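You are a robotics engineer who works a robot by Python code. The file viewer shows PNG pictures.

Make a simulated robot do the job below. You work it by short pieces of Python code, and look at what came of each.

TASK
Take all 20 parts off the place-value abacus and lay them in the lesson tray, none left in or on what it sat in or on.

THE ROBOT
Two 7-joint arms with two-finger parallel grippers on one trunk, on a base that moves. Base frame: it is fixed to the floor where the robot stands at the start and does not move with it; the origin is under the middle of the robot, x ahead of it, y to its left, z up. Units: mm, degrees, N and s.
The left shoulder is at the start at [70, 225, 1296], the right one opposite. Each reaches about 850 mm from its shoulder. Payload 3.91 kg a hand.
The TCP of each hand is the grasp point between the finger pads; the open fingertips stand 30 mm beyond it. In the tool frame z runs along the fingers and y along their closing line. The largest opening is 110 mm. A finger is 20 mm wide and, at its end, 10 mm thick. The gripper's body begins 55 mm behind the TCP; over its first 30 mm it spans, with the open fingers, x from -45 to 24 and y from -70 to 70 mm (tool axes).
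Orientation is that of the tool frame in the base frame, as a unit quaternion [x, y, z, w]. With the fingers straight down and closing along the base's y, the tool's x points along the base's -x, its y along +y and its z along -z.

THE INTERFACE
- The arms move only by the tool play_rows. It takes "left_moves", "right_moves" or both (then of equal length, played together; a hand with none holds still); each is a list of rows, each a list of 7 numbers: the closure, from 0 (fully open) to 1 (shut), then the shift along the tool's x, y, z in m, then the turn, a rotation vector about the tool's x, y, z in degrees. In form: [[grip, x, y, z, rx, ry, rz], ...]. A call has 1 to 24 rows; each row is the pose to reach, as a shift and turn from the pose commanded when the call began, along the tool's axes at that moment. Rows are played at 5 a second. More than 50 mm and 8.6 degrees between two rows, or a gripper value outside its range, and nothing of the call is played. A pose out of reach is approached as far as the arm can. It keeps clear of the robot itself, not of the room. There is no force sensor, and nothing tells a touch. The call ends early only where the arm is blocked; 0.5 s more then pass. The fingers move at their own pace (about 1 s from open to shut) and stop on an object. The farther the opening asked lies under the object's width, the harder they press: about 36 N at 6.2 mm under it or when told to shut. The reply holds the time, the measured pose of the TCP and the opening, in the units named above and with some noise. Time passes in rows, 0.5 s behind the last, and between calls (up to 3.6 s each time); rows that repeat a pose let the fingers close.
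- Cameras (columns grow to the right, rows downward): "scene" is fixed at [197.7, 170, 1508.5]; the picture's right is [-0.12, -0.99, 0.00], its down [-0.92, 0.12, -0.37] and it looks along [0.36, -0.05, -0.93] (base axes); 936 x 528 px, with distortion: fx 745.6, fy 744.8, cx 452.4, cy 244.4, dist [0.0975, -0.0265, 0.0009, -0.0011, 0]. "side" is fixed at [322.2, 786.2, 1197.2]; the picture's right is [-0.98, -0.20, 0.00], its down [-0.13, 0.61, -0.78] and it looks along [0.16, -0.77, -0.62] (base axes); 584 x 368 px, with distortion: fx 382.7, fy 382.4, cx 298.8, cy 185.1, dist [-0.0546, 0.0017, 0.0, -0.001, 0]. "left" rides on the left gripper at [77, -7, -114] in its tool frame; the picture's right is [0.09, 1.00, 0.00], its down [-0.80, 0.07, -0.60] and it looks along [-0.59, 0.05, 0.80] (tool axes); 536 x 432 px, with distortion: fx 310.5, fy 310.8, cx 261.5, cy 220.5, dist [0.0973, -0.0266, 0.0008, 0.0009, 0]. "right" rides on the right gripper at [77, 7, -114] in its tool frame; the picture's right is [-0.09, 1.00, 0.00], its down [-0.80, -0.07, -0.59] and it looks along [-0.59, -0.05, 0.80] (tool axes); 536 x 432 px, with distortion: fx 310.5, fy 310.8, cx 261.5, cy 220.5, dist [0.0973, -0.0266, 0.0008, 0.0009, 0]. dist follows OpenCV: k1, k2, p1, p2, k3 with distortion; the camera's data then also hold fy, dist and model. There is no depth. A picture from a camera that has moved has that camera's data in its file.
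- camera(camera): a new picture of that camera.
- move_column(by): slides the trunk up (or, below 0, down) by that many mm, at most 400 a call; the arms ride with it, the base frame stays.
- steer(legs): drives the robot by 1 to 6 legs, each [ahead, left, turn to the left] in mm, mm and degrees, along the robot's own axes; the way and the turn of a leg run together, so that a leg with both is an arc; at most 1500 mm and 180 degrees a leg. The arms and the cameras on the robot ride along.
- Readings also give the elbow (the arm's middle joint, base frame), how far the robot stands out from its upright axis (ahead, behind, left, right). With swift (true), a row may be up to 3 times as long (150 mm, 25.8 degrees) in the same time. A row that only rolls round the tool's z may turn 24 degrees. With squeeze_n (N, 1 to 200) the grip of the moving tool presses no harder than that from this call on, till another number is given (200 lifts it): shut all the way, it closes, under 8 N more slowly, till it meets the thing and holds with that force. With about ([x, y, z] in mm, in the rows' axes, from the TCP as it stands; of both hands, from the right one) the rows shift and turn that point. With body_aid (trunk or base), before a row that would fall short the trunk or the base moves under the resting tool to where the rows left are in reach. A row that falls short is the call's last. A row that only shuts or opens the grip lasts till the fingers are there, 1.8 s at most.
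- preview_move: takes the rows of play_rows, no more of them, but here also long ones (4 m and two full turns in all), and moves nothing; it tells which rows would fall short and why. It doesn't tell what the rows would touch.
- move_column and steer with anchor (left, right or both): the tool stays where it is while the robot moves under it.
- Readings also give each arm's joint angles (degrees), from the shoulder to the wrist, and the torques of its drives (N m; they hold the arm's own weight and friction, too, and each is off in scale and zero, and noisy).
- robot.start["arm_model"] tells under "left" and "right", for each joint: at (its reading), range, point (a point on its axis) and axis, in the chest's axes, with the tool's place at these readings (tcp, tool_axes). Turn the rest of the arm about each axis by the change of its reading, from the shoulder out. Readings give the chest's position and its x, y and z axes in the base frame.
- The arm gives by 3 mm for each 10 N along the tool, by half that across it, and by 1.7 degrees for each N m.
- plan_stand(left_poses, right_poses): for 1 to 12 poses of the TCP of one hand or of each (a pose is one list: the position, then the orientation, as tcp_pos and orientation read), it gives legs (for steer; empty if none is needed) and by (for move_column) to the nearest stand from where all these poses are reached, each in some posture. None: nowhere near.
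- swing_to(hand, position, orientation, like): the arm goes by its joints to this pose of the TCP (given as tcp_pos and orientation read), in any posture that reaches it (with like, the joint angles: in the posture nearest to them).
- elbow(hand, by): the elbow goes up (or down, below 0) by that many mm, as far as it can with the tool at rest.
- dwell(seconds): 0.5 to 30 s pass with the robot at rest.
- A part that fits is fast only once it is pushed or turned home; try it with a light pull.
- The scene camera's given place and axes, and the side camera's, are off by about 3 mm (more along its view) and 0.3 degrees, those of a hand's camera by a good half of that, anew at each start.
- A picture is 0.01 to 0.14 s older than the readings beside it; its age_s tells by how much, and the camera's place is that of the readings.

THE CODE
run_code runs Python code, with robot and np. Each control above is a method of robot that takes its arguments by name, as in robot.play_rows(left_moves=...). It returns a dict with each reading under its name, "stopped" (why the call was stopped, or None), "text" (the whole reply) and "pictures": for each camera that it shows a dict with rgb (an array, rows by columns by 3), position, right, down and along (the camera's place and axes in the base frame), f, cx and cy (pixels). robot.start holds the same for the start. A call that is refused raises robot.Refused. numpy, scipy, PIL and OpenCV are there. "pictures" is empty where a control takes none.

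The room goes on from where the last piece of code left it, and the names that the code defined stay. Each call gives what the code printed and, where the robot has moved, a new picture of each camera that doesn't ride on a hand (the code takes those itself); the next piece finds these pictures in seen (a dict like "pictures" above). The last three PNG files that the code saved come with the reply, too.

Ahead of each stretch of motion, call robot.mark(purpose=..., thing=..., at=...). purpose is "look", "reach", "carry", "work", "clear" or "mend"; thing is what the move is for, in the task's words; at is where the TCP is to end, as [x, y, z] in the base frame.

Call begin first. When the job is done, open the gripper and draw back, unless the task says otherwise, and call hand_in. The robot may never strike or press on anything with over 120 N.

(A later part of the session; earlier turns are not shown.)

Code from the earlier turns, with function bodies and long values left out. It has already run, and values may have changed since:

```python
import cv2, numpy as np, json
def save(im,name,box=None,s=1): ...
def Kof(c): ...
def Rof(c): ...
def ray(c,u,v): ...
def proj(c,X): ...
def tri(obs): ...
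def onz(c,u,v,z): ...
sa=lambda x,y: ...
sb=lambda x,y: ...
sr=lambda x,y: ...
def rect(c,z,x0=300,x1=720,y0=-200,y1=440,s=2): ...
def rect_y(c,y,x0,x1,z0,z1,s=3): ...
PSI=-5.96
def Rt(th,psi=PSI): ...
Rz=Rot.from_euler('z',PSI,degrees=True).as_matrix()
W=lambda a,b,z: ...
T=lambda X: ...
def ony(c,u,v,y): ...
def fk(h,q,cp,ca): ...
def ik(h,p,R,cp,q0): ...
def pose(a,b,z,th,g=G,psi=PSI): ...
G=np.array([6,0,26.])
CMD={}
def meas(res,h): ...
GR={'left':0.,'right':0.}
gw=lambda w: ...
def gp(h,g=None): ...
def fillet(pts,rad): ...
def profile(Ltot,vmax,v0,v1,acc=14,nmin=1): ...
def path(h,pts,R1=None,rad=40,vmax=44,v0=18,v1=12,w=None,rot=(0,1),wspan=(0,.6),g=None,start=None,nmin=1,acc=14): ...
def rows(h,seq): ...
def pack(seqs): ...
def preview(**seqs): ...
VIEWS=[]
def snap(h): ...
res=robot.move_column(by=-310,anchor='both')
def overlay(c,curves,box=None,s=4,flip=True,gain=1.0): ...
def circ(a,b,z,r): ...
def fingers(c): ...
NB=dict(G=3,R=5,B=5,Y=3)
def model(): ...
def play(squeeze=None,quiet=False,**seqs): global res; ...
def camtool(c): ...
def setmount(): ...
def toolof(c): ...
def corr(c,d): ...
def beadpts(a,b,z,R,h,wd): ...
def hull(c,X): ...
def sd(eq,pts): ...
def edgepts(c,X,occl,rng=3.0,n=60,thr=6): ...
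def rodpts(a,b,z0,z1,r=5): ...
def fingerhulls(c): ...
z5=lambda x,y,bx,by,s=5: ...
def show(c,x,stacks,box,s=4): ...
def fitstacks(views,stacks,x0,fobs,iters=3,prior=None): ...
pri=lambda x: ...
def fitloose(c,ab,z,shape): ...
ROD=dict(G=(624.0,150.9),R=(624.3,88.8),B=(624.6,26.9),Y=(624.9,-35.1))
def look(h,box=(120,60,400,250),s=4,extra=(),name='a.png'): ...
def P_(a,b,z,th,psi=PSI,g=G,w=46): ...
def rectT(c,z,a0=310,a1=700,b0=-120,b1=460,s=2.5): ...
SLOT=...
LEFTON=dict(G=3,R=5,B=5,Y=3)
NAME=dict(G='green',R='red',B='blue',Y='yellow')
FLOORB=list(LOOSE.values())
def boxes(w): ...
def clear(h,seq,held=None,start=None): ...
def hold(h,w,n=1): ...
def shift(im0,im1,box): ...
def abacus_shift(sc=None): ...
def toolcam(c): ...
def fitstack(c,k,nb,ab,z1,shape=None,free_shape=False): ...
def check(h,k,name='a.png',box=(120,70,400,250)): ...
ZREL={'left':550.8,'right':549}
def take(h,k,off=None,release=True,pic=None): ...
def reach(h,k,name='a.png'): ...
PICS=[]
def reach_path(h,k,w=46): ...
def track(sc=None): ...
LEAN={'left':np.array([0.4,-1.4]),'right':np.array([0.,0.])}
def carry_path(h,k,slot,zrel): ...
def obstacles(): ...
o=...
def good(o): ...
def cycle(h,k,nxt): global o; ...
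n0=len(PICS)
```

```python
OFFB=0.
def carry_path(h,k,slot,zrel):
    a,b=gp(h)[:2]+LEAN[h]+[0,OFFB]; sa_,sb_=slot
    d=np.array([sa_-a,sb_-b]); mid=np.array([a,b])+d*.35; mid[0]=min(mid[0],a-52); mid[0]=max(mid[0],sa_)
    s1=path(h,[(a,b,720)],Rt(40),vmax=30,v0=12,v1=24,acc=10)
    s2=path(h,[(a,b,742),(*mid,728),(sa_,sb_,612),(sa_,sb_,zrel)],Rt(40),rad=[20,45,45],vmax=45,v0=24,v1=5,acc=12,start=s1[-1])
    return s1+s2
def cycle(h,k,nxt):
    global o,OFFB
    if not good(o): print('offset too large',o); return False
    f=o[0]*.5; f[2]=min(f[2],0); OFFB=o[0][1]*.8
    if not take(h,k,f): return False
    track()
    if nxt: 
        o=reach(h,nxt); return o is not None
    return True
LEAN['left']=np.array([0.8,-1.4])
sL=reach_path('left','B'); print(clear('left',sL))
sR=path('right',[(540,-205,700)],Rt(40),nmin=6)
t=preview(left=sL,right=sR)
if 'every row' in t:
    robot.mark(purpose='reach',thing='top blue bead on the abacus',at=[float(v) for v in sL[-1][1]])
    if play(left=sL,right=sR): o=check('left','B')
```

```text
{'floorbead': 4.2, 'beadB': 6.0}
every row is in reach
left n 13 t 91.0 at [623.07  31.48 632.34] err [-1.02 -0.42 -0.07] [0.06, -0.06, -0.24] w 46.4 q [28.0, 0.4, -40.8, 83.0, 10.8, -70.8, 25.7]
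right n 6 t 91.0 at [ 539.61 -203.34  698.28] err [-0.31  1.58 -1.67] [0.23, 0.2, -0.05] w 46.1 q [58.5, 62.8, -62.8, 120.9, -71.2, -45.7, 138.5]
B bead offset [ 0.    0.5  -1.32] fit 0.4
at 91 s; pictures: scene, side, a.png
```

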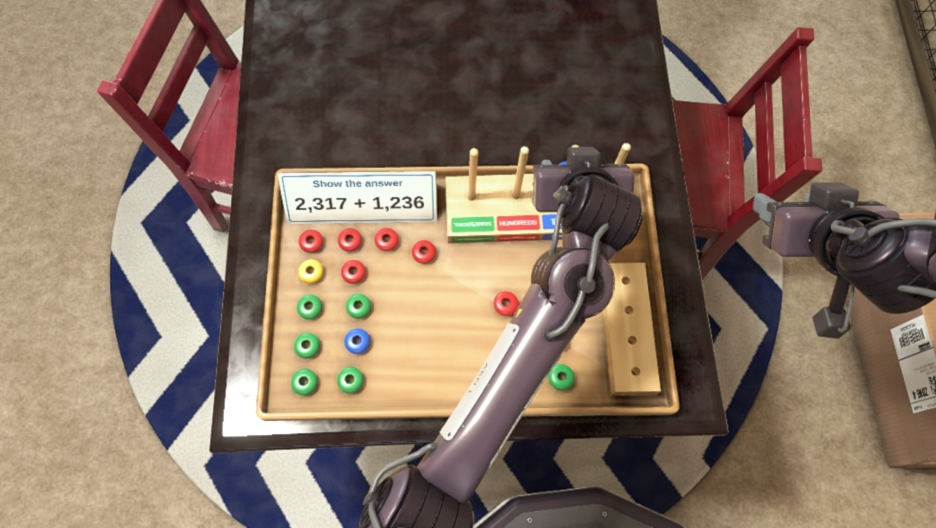

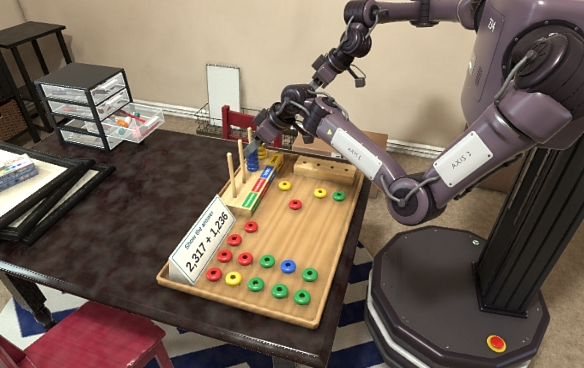

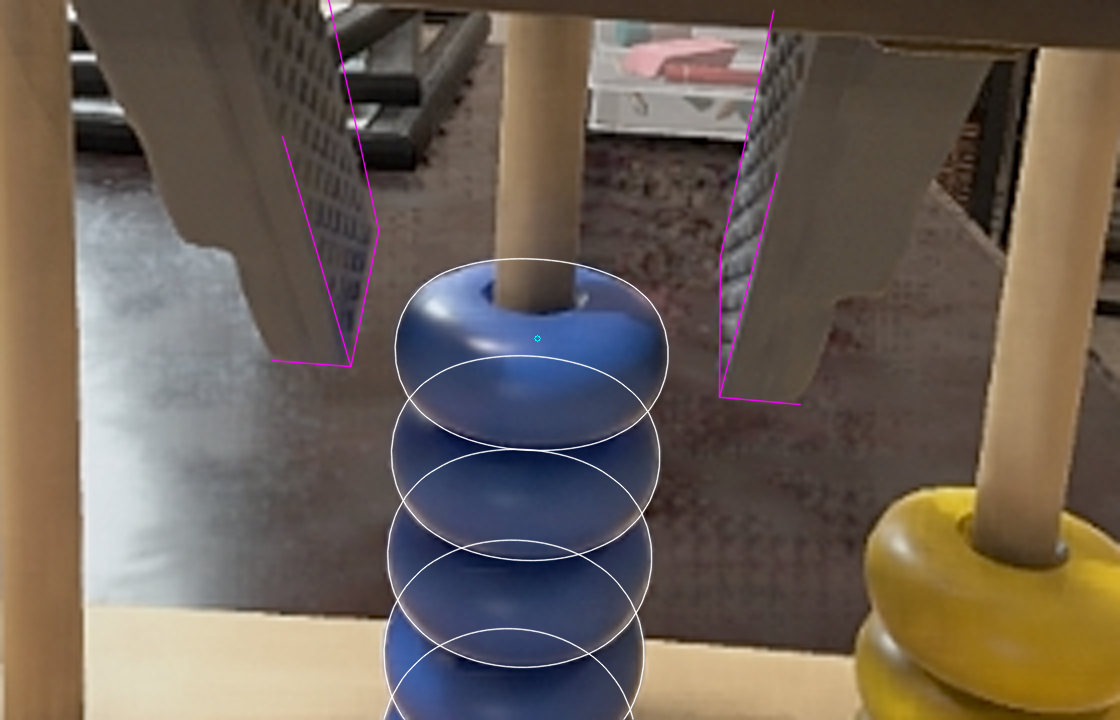

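```python
n0=len(PICS); Z1=576.0
SLOT['B']=[(524,162),(448,162),(408,162),(368,162),(372,106)]
for i in range(2):
    if not cycle('left','B','B'): break
save(np.vstack(PICS[n0:]),'b.png')
```

```text
grip 34.3
clear {'rodB': 11.3, 'beadB': 6.7}
left n 14 t 95.7 at [523.55 161.91 547.52] err [-0.43 -0.12 -1.44] [0.13, 0.05, -0.1] w 34.5 q [-0.5, 12.3, -24.1, 102.2, 4.5, -59.3, 18.0]
track 4 {'G': [621.2, 156.0], 'R': [622.7, 94.0], 'B': [624.2, 32.0], 'Y': [625.7, -30.0]}
clear {'floorbead': 4.3, 'beadB': 6.0, 'beadY': 13.9}
left n 9 t 98.6 at [626.52  31.69 616.86] err [ 2.26 -0.34 -1.17] [0.18, -0.16, -0.2] w 46.3 q [26.8, -0.8, -40.5, 80.9, 14.3, -68.3, 21.9]
B bead offset [ 0.    0.21 -0.47] fit 0.51
grip 34.6
clear {'rodB': 11.0, 'beadB': 6.0, 'floorbead': 11.9}
left n 15 t 103.3 at [447.27 164.37 547.71] err [-0.7   2.38 -0.81] [-0.06, 0.08, 0.09] w 34.4 q [-10.3, 23.7, -29.9, 115.2, 10.0, -59.2, 23.7]
track 4 {'G': [621.2, 156.0], 'R': [622.7, 94.0], 'B': [624.2, 32.0], 'Y': [625.7, -30.0]}
clear {'floorbead': 4.1, 'beadB': 6.0, 'beadY': 12.0, 'rodB': 11.5}
left n 10 t 106.7 at [624.33  30.97 602.94] err [ 0.12 -0.96 -1.07] [-0.12, -0.07, -0.07] w 45.1 q [26.0, -1.1, -40.6, 79.6, 14.6, -66.4, 22.0]
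B bead offset [ 0.    1.74 -0.41] fit 0.5
at 107 s; pictures: scene, side, a.png, b.png
```

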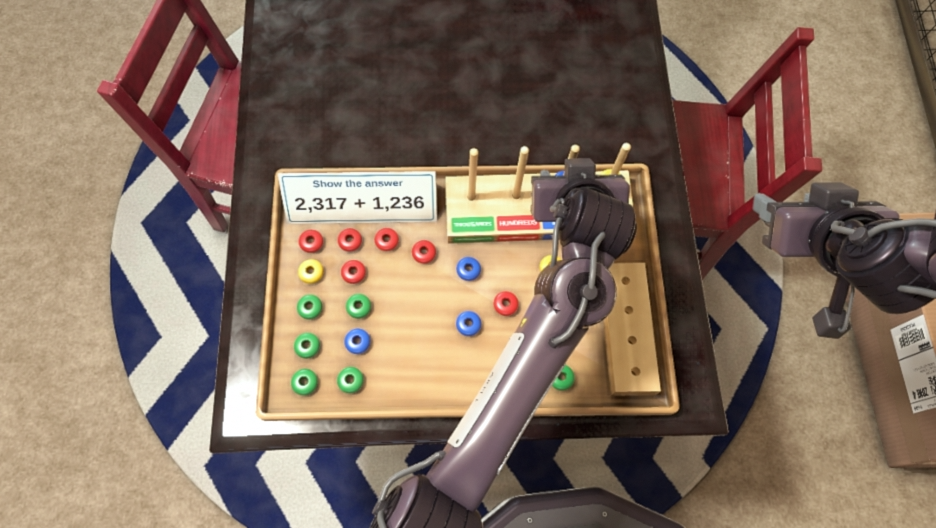

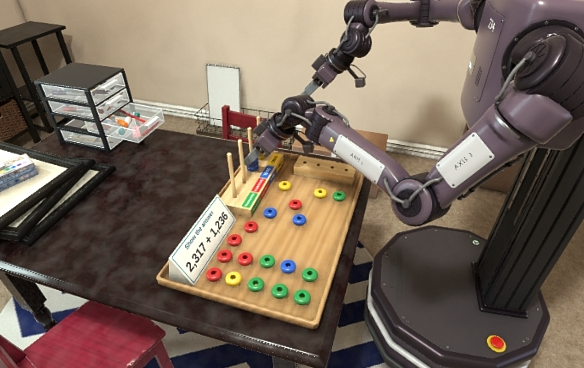

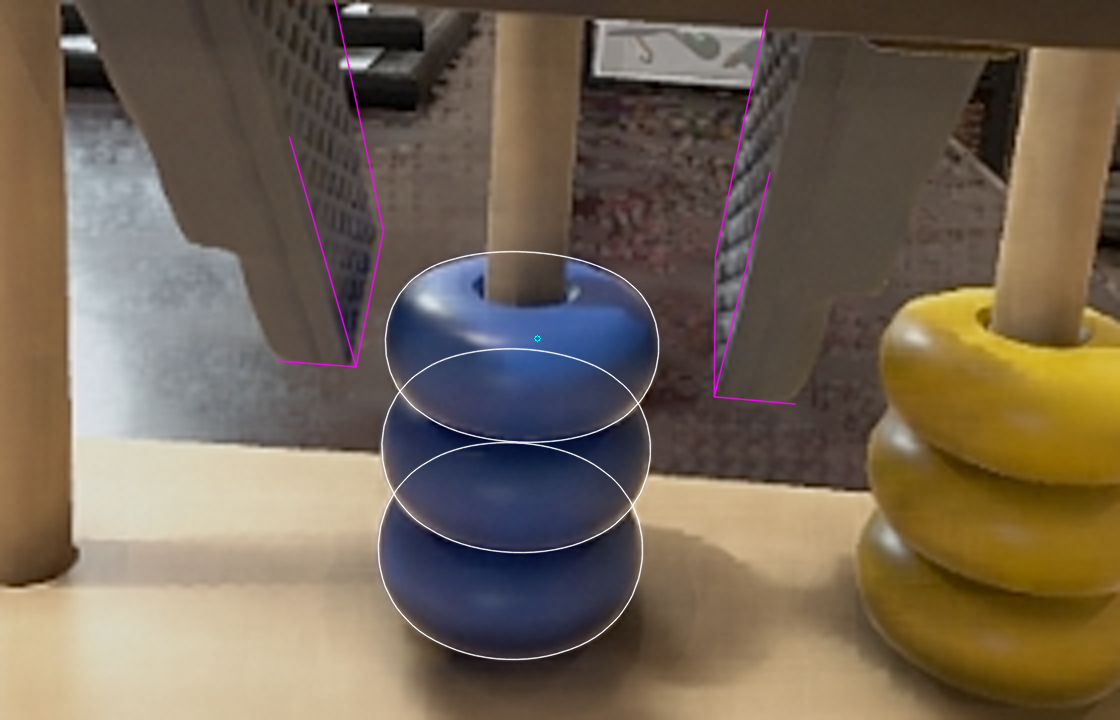

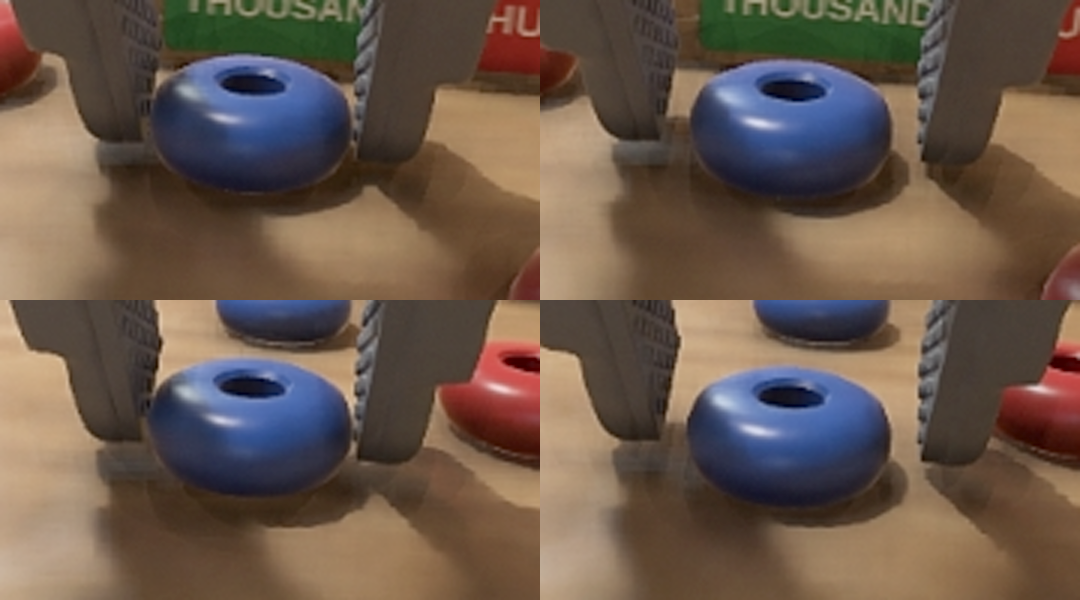

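```python
n0=len(PICS)
SLOT['B']=[(524,162),(448,162),(406,162),(364,162),(372,106)]
ok=cycle('left','B','B')
if ok:
    Z1=576.6; cycle('left','B','B')
save(np.vstack(PICS[n0:]),'b.png')
```

```text
grip 34.4
clear {'rodB': 12.0, 'beadB': 6.3}
left n 16 t 111.8 at [407.58 161.9  548.58] err [ 1.47 -0.38  0.02] [0.46, -0.26, 0.39] w 34.4 q [-10.7, 34.9, -39.9, 120.8, 18.8, -58.9, 29.1]
track 4 {'G': [621.1, 156.1], 'R': [622.7, 94.1], 'B': [624.3, 32.1], 'Y': [625.8, -29.9]}
clear {'floorbead': 4.1, 'beadB': 6.0, 'beadY': 6.3, 'rodB': 10.0}
left n 10 t 115.7 at [624.15  30.25 588.91] err [-0.07 -1.8  -1.07] [-0.13, 0.08, -0.06] w 45.4 q [25.4, -1.3, -40.4, 77.6, 14.3, -64.2, 22.1]
B bead offset [0.   0.7  0.92] fit 0.49
grip 34.1
clear {'rodB': 9.9, 'beadB': 5.5, 'beadY': 12.5, 'rim': 11.2}
left n 18 t 121.8 at [363.98 163.08 549.41] err [-0.19  0.8   1.03] [0.42, -0.41, 0.49] w 34.1 q [3.7, 52.5, -64.9, 126.1, 28.7, -59.8, 44.2]
track 4 {'G': [621.2, 156.1], 'R': [622.7, 94.1], 'B': [624.3, 32.1], 'Y': [625.8, -29.9]}
clear {'floorbead': 4.1, 'rim': 13.6, 'base': 3.0, 'beadB': 6.0, 'beadY': 5.4, 'rodB': 9.9}
left n 11 t 125.5 at [622.97  32.42 577.24] err [-1.34  0.43  0.63] [-0.04, -0.07, -0.28] w 46.6 q [27.1, 1.7, -43.6, 76.4, 8.2, -62.9, 31.4]
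B bead offset [ 0.    0.39 -0.17] fit 0.46
at 126 s; pictures: scene, side, a.png, b.png
```

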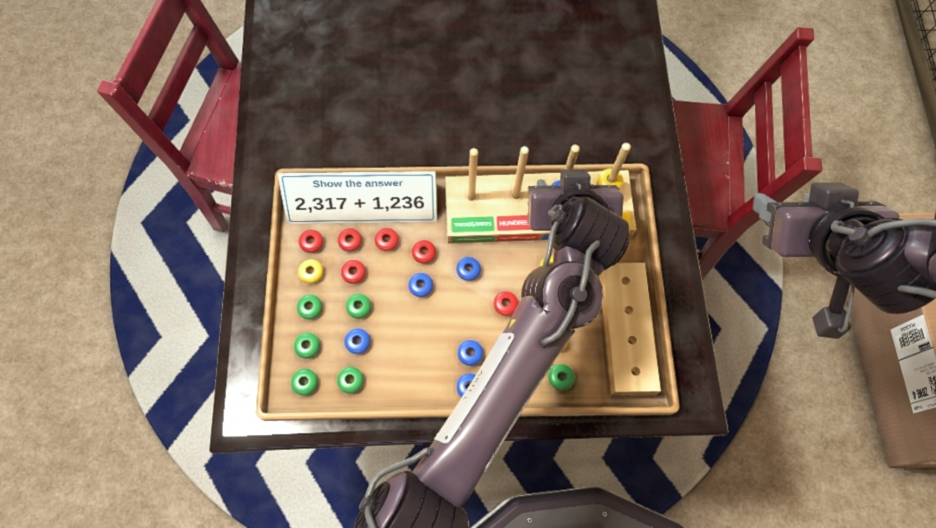

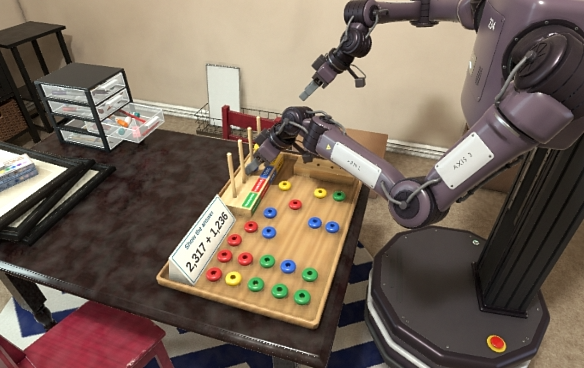

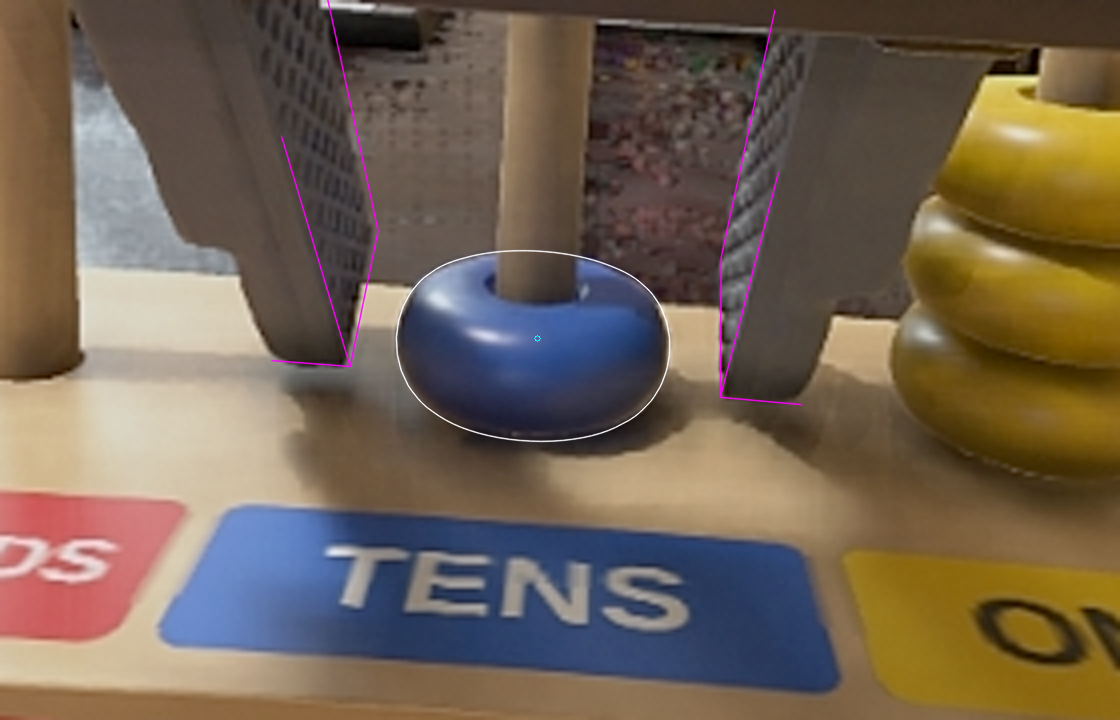

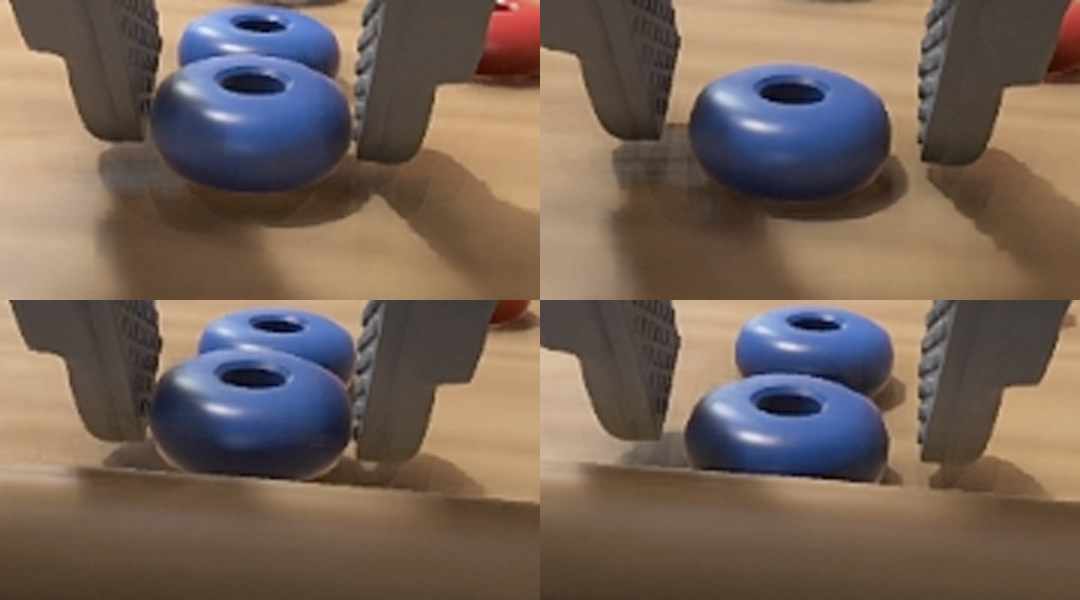

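```python
sc=robot.camera(camera='scene')['pictures']['scene']
im,f=rectT(sc,550)
for a,b in FLOORB: cv2.circle(im,f(a,b),int(17*2.5),(255,255,255),1)
save(im,'a.png')
vs=[v for v in VIEWS if v['hand']=='left' and abs(T(v['cmd'][0]+v['cmd'][1]@G)[0]-406)<1]
print([(v['w'],v['age_s']) for v in vs])
save(np.hstack([overlay(v,[],(0,0,536,260),1.7,True,1.3) for v in vs]),'b.png')
```

```text
[(34.4, 0.05), (42.4, 0.051)]
at 126 s; pictures: a.png, b.png
```

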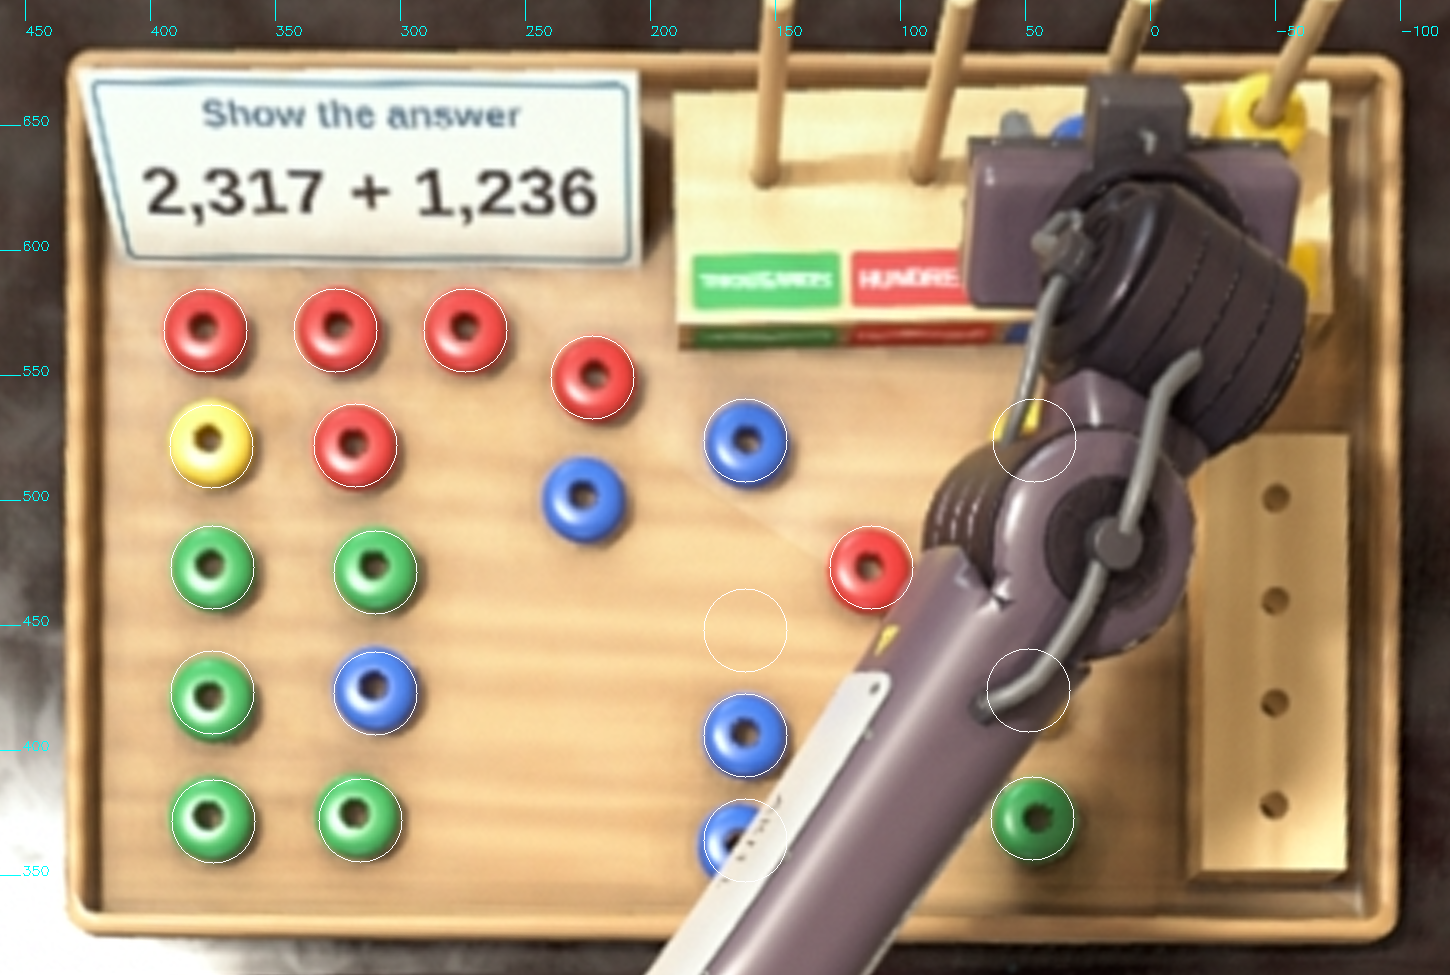

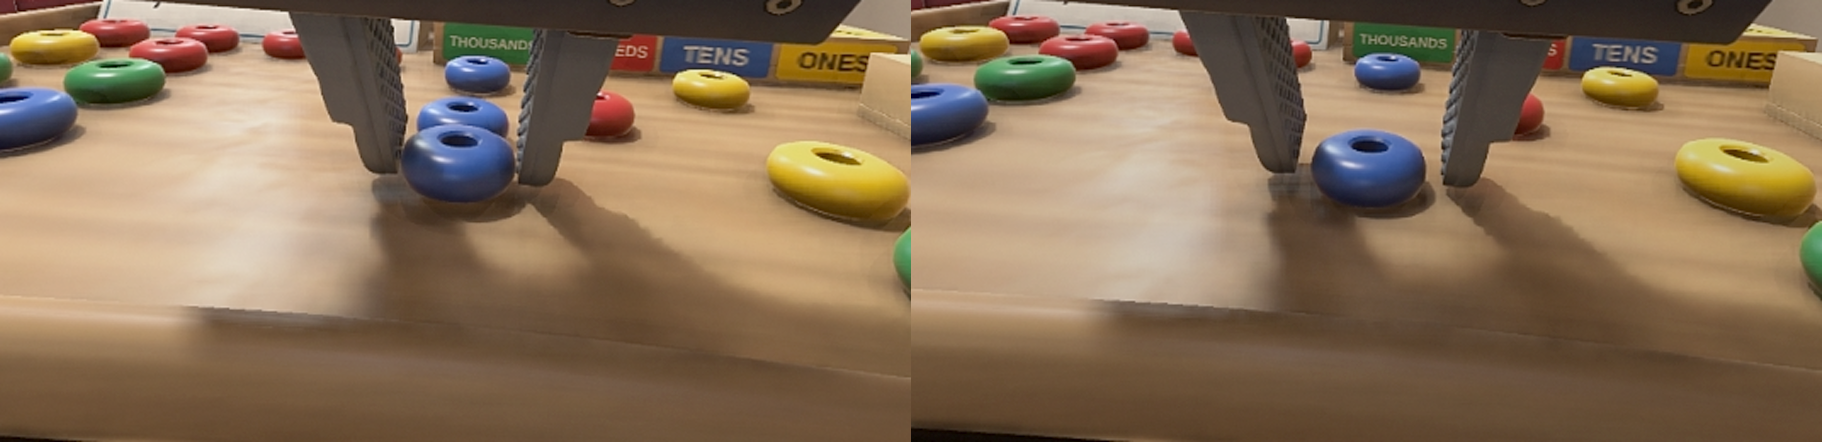

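```python
FLOORB.remove((448,162)); FLOORB.append((500,227))
n0=len(PICS); Z1=576.2
cycle('left','B','Y')
save(np.vstack(PICS[n0:]),'b.png')
```

```text
grip 34.4
clear {'rodB': 9.8, 'base': 5.6, 'beadY': 11.0, 'floorbead': 11.3}
left n 17 t 130.7 at [375.25 108.37 546.94] err [ 3.04  2.27 -1.56] [0.23, -0.52, 0.05] w 34.4 q [40.2, 46.5, -100.8, 122.1, 23.6, -70.1, 70.5]
track 4 {'G': [621.2, 156.1], 'R': [622.7, 94.1], 'B': [624.3, 32.1], 'Y': [625.9, -29.9]}
clear {'floorbead': 4.1, 'beadY': 6.0, 'rodY': 11.6}
left n 11 t 134.1 at [626.16 -30.92 604.79] err [ 0.35 -0.97  0.63] [0.01, 0.19, -0.13] w 46.2 q [35.8, -1.9, -52.1, 72.1, 2.4, -67.8, 45.6]
Y bead offset [ 0.    1.61 -1.24] fit 0.4
at 134 s; pictures: scene, side, a.png, b.png
```

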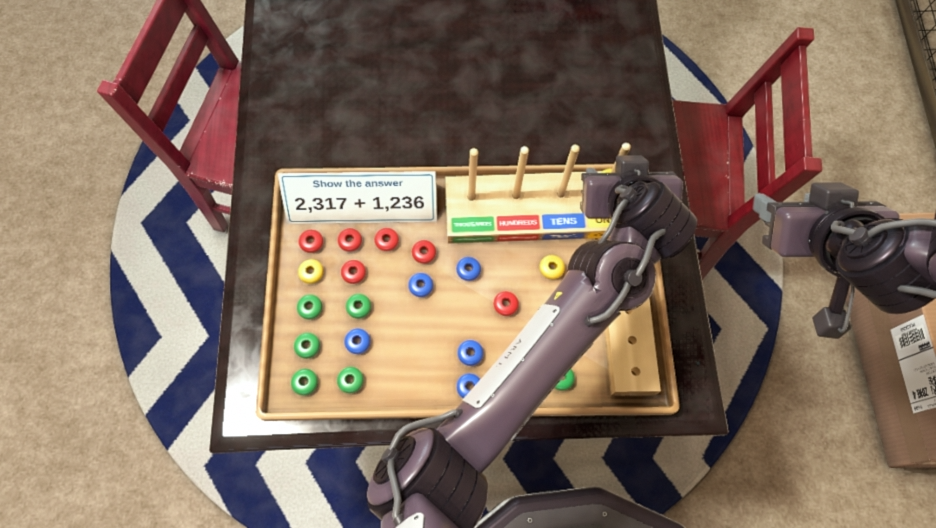

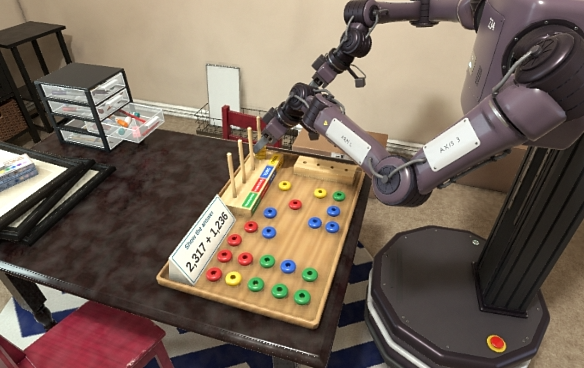

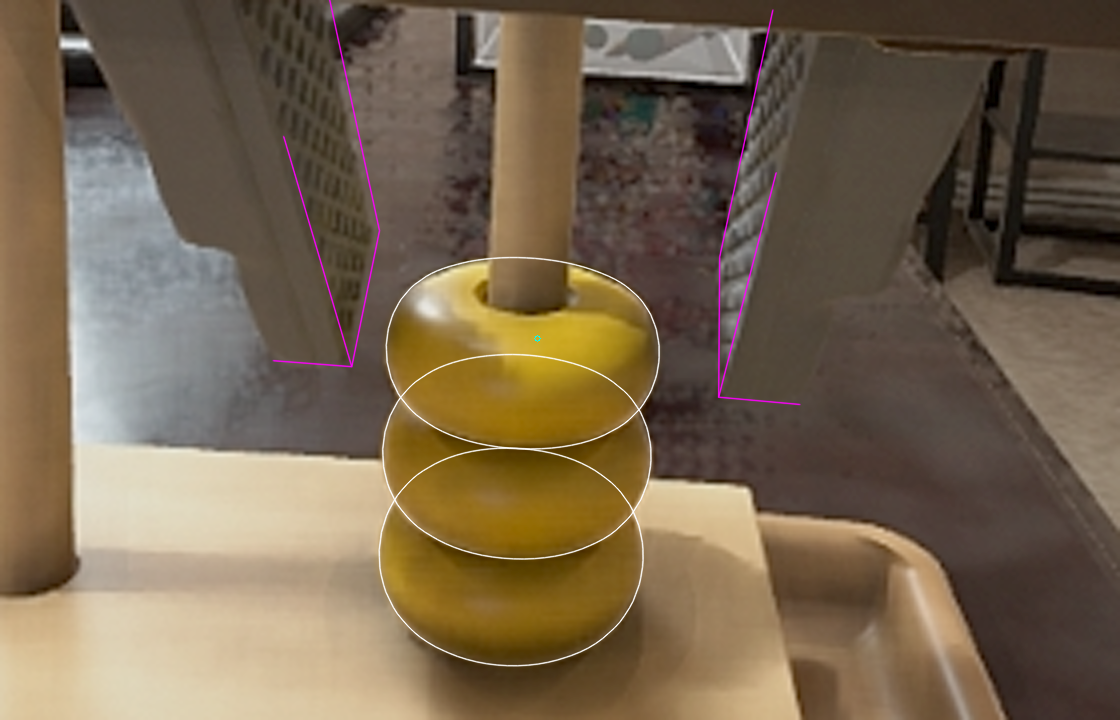

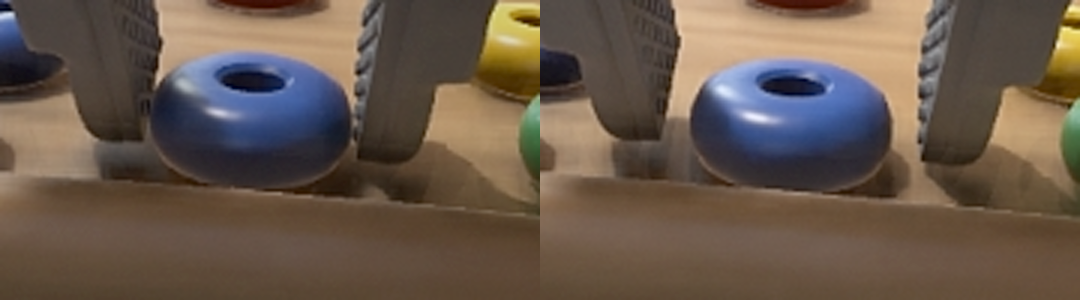

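```python
SLOT['Y']=[(474,47),(424,106),(526,105)]
n0=len(PICS); Z1=576.0
ok=cycle('left','Y','Y')
if ok:
    Z1=576.4; cycle('left','Y','Y')
save(np.vstack(PICS[n0:]),'b.png')
```

```text
grip 34.2
clear {'rodY': 11.9, 'beadY': 6.5}
left n 15 t 139.1 at [473.82  49.65 545.31] err [-0.14  2.61 -3.59] [0.09, 0.09, 0.02] w 34.4 q [24.9, 27.3, -68.9, 104.3, 7.3, -69.7, 60.2]
track 4 {'G': [621.2, 155.9], 'R': [622.6, 93.9], 'B': [624.1, 31.9], 'Y': [625.5, -30.1]}
clear {'floorbead': 4.2, 'beadY': 6.0, 'rodY': 10.0}
left n 8 t 142.0 at [626.59 -31.08 590.14] err [ 1.02 -0.84  0.13] [-0.27, -0.08, 0.0] w 46.1 q [36.8, -0.8, -54.5, 70.4, -0.7, -65.8, 51.2]
Y bead offset [ 0.    1.41 -0.22] fit 0.48
grip 34.4
clear {'rodY': 9.9, 'beadY': 5.7, 'floorbead': 11.3}
left n 17 t 147.2 at [424.02 107.44 547.74] err [-0.    1.35 -0.68] [0.2, -0.05, 0.05] w 34.4 q [25.7, 43.1, -75.2, 116.3, 6.3, -67.3, 69.2]
track 4 {'G': [621.2, 155.8], 'R': [622.4, 93.8], 'B': [623.7, 31.8], 'Y': [625.0, -30.2]}
clear {'floorbead': 4.1, 'base': 3.1, 'beadY': 6.0, 'rodY': 9.9}
left n 10 t 150.3 at [624.85 -28.38 577.71] err [-0.15  1.78  1.33] [0.01, 0.08, 0.23] w 45.3 q [38.4, 0.4, -57.3, 68.8, -4.4, -64.1, 57.4]
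Y bead offset [ 0.   -0.53 -1.8 ] fit 0.31
at 150 s; pictures: scene, side, a.png, b.png
```

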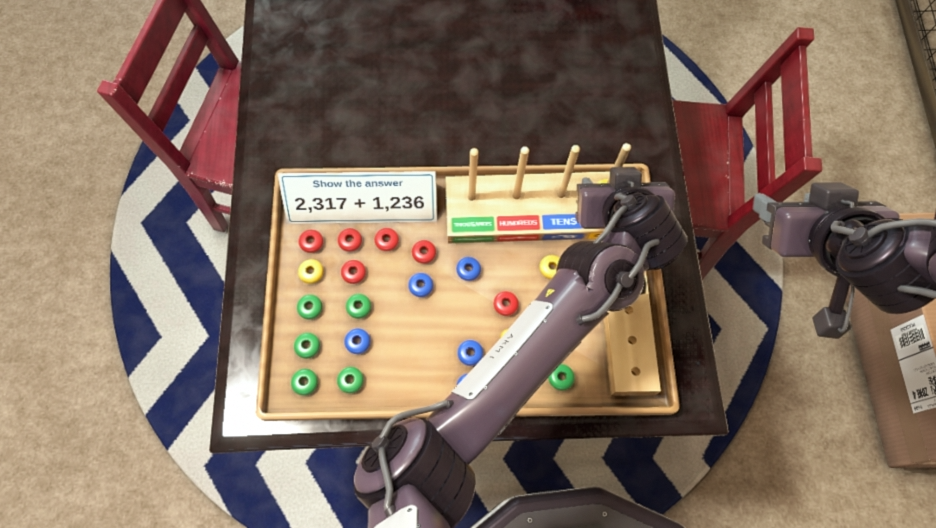

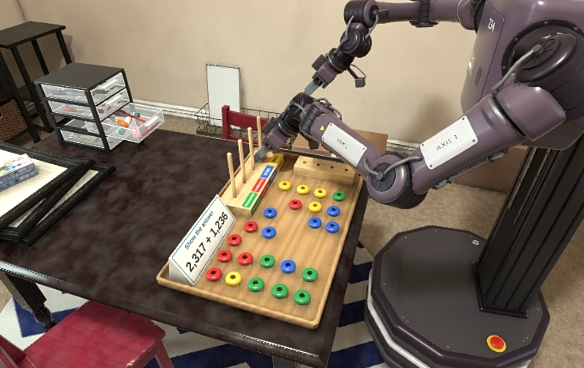

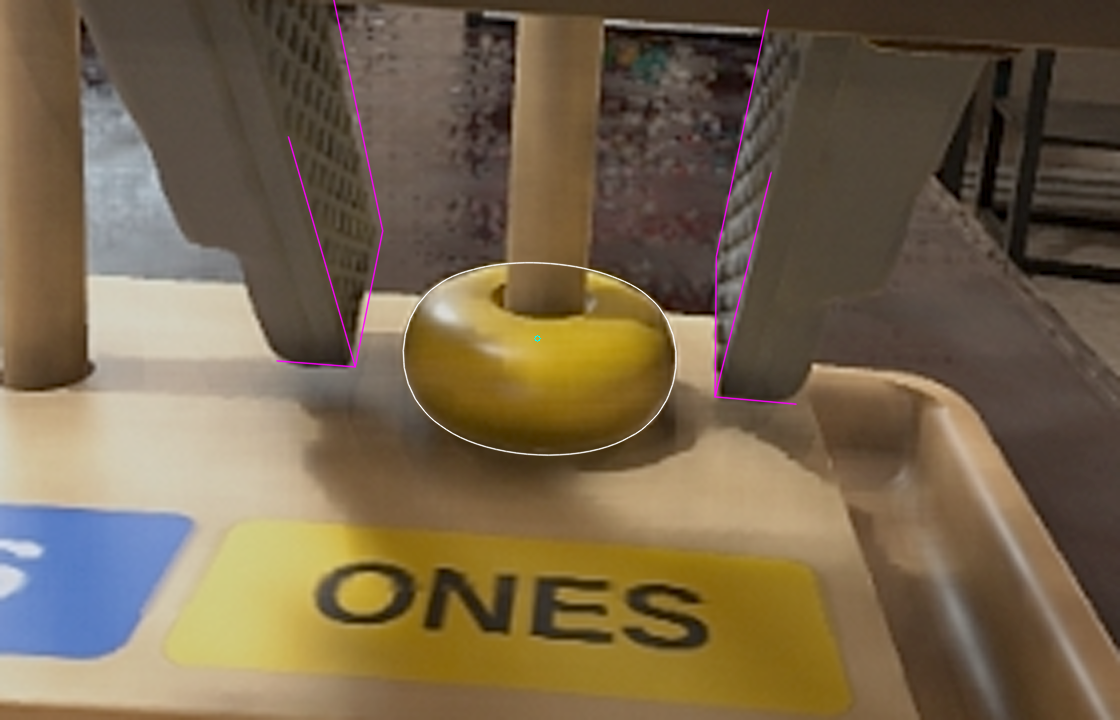

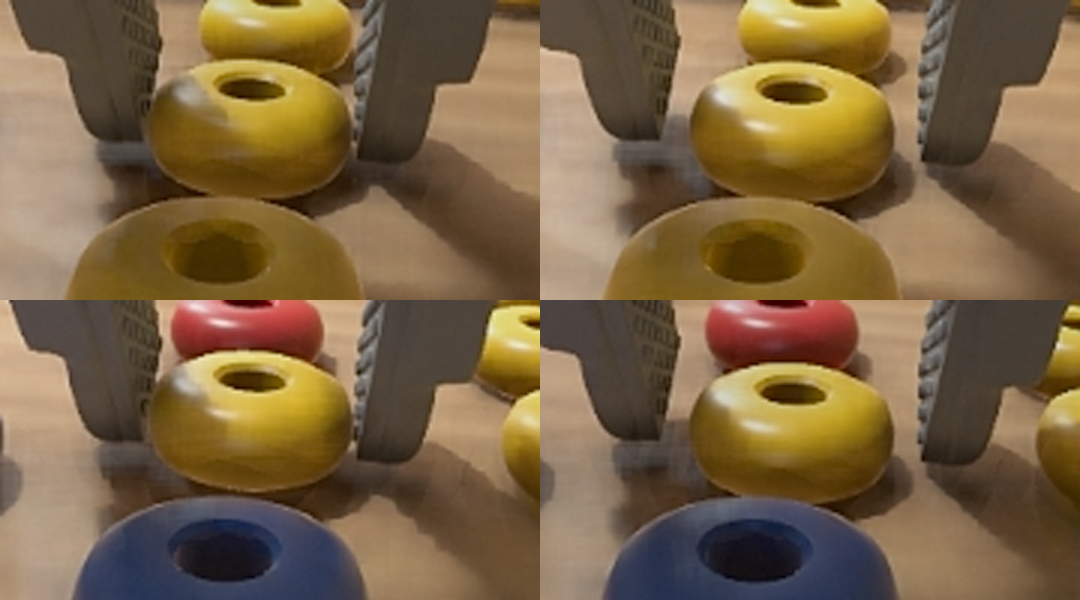

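```python
def take(h,k,off=None,nudge=None):
    slot=SLOT[k][NB[k]-LEFTON[k]]; s=hold(h,0)
    if nudge is not None:
        p=CMD[h][0]+Rz@np.array(nudge,float); s=[(GR[h],p,CMD[h][1]),(1.,p,CMD[h][1])]
    if not play(squeeze=12,quiet=True,**{h:s}): return False
    w=res[h+'_gripper_width']; print('grip',w)
    if not 32.5<w<36: print('bad grip'); return False
    LEFTON[k]-=1
    s=carry_path(h,k,slot,ZREL[h]+.4); cl_=clear(h,s,34); print('clear',cl_)
    t=robot.preview_move(**pack({h:s}))['text']
    if 'every row' not in t or any(v<3 for n,v in cl_.items() if not(n in('base','bead'+k))): print(t); LEFTON[k]+=1; return False
    robot.mark(purpose='carry',thing=NAME[k]+' bead into the lesson tray',at=[float(v) for v in s[-1][1]])
    if not play(**{h:s}): return False
    if not 31.5<res[h+'_gripper_width']<36: print('lost'); return False
    c0=snap(h)
    robot.mark(purpose='clear',thing=NAME[k]+' bead in the lesson tray',at=[float(v) for v in CMD[h][0]])
    play(quiet=True,**{h:hold(h,42)}); FLOORB.append(slot); c1=snap(h); b=(170,105,350,205)
    PICS.append(np.hstack([overlay(c0,[],b,3,True,1.3),overlay(c1,[],b,3,True,1.3)])); return True
OFFB=-.4
take('left','Y',nudge=(0,-.4,-1.3)); track()
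save(PICS[-1],'b.png')
sc=robot.camera(camera='scene')['pictures']['scene']
im,f=rectT(sc,550)
for a,b in FLOORB: cv2.circle(im,f(a,b),int(17*2.5),(255,255,255),1)
save(im,'a.png')
```

```text
grip 34.2
clear {'rodY': 9.8, 'base': 4.6, 'floorbead': 13.0}
left n 16 t 155.5 at [526.01 104.45 548.31] err [ 0.04 -0.47 -0.37] [-0.09, 0.08, -0.17] w 34.2 q [19.8, 27.2, -51.5, 99.7, -6.5, -62.6, 58.3]
track 4 {'G': [621.1, 155.6], 'R': [622.2, 93.6], 'B': [623.2, 31.6], 'Y': [624.2, -30.4]}
at 156 s; pictures: scene, side, b.png, a.png
```

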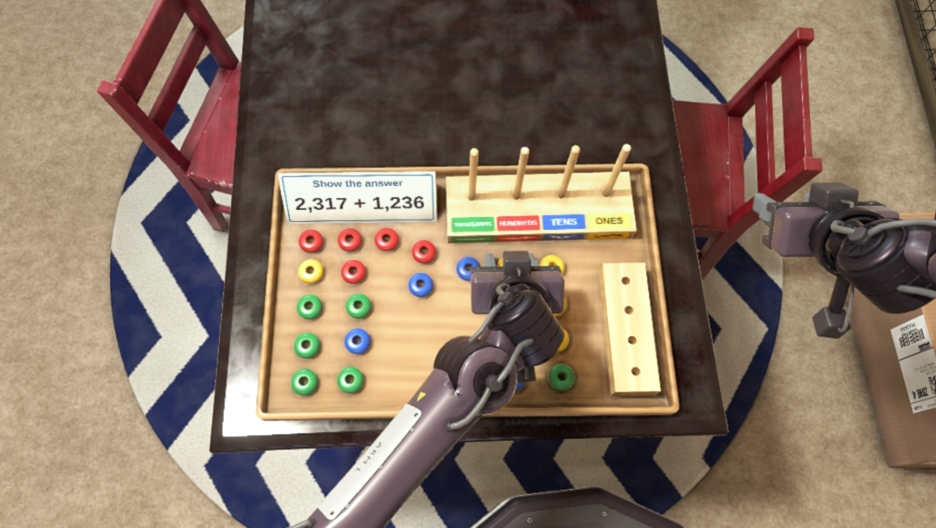

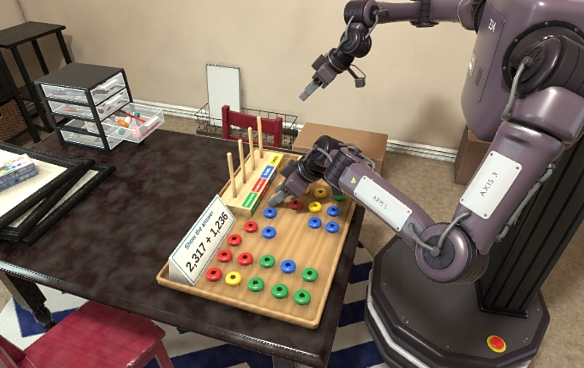

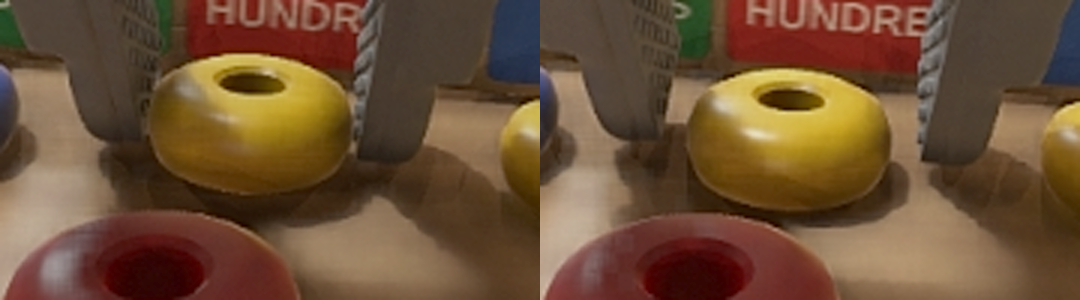

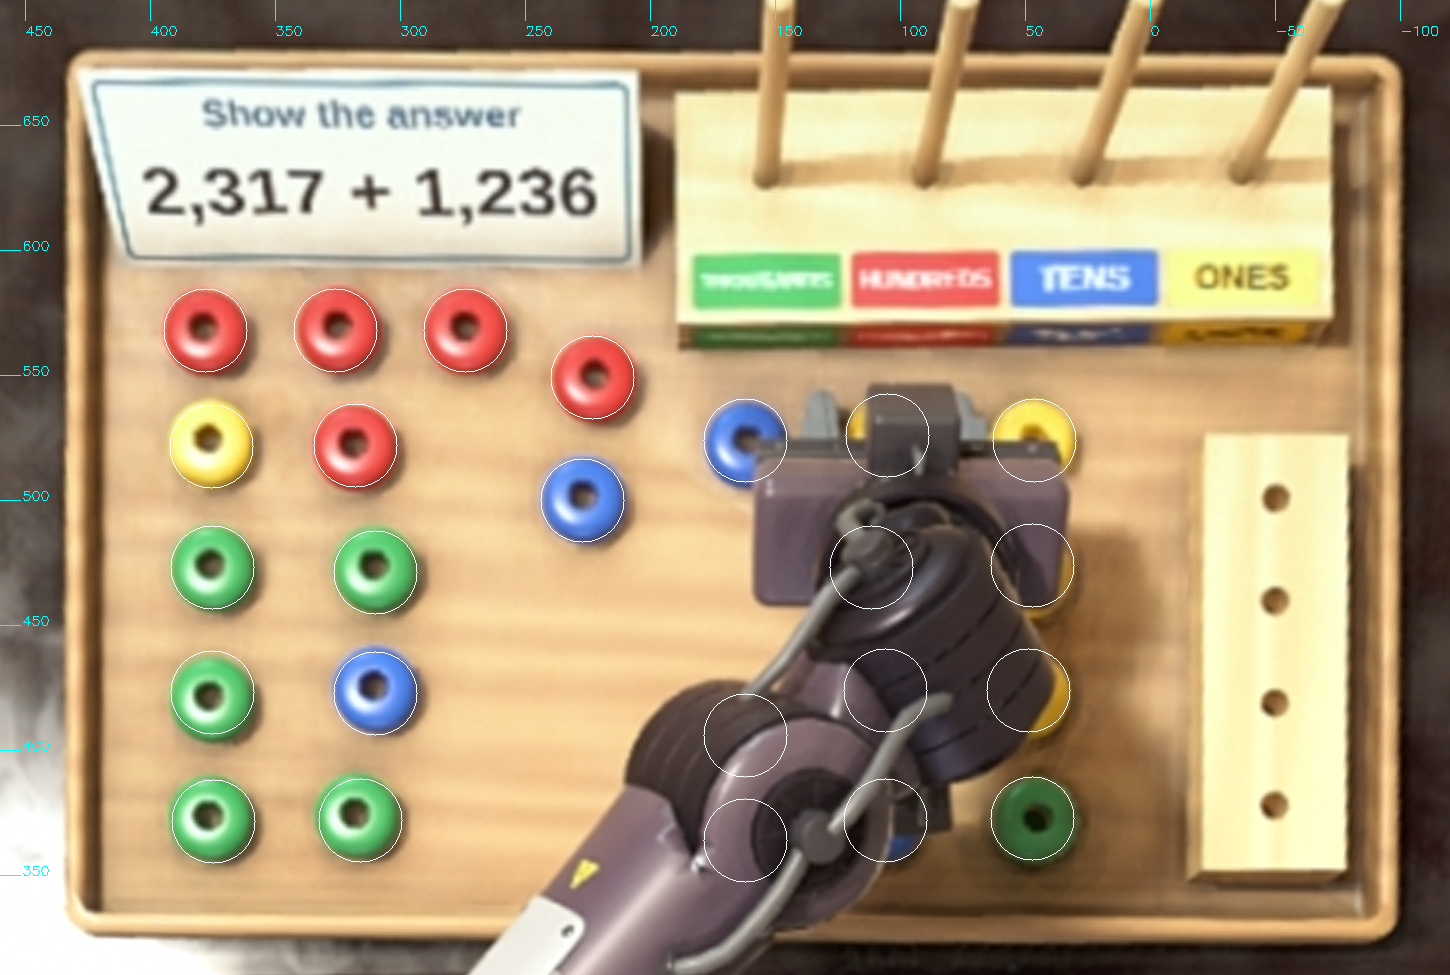

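```python
h='left'
a0,b0,z0=gp(h)
s=path(h,[(a0-4,b0,z0+48),(496,227,z0+48),(499.5,227,547.3)],Rt(40),rad=30,vmax=42,v0=16,v1=5,acc=12,w=46,wspan=(.25,.6))
print(clear(h,s)); t=preview(left=s)
if 'every row' in t:
    robot.mark(purpose='mend',thing='strayed blue bead in the lesson tray',at=[float(v) for v in s[-1][1]])
    play(left=s)
    c=snap(h); x,e=fitstack(c,'B',1,(499.5,227),546.5); print(x,e)
    cc=toolcam(c); save(overlay(cc,fingers(cc)+[(circ(499.5,x[0],x[1],17),(255,255,255))],(120,70,400,250),4,True,1.3),'a.png')
```

```text
{'floorbead': 4.2}
every row is in reach
left n 8 t 158.3 at [500.95 226.62 546.94] err [ 1.42 -0.32 -0.37] [-0.12, -0.07, -0.07] w 46.4 q [2.1, 35.5, -26.7, 106.8, -19.3, -53.0, 54.8]
[227.2  546.19   5.    17.  ] 0.31918318856631345
at 158 s; pictures: scene, side, a.png
```

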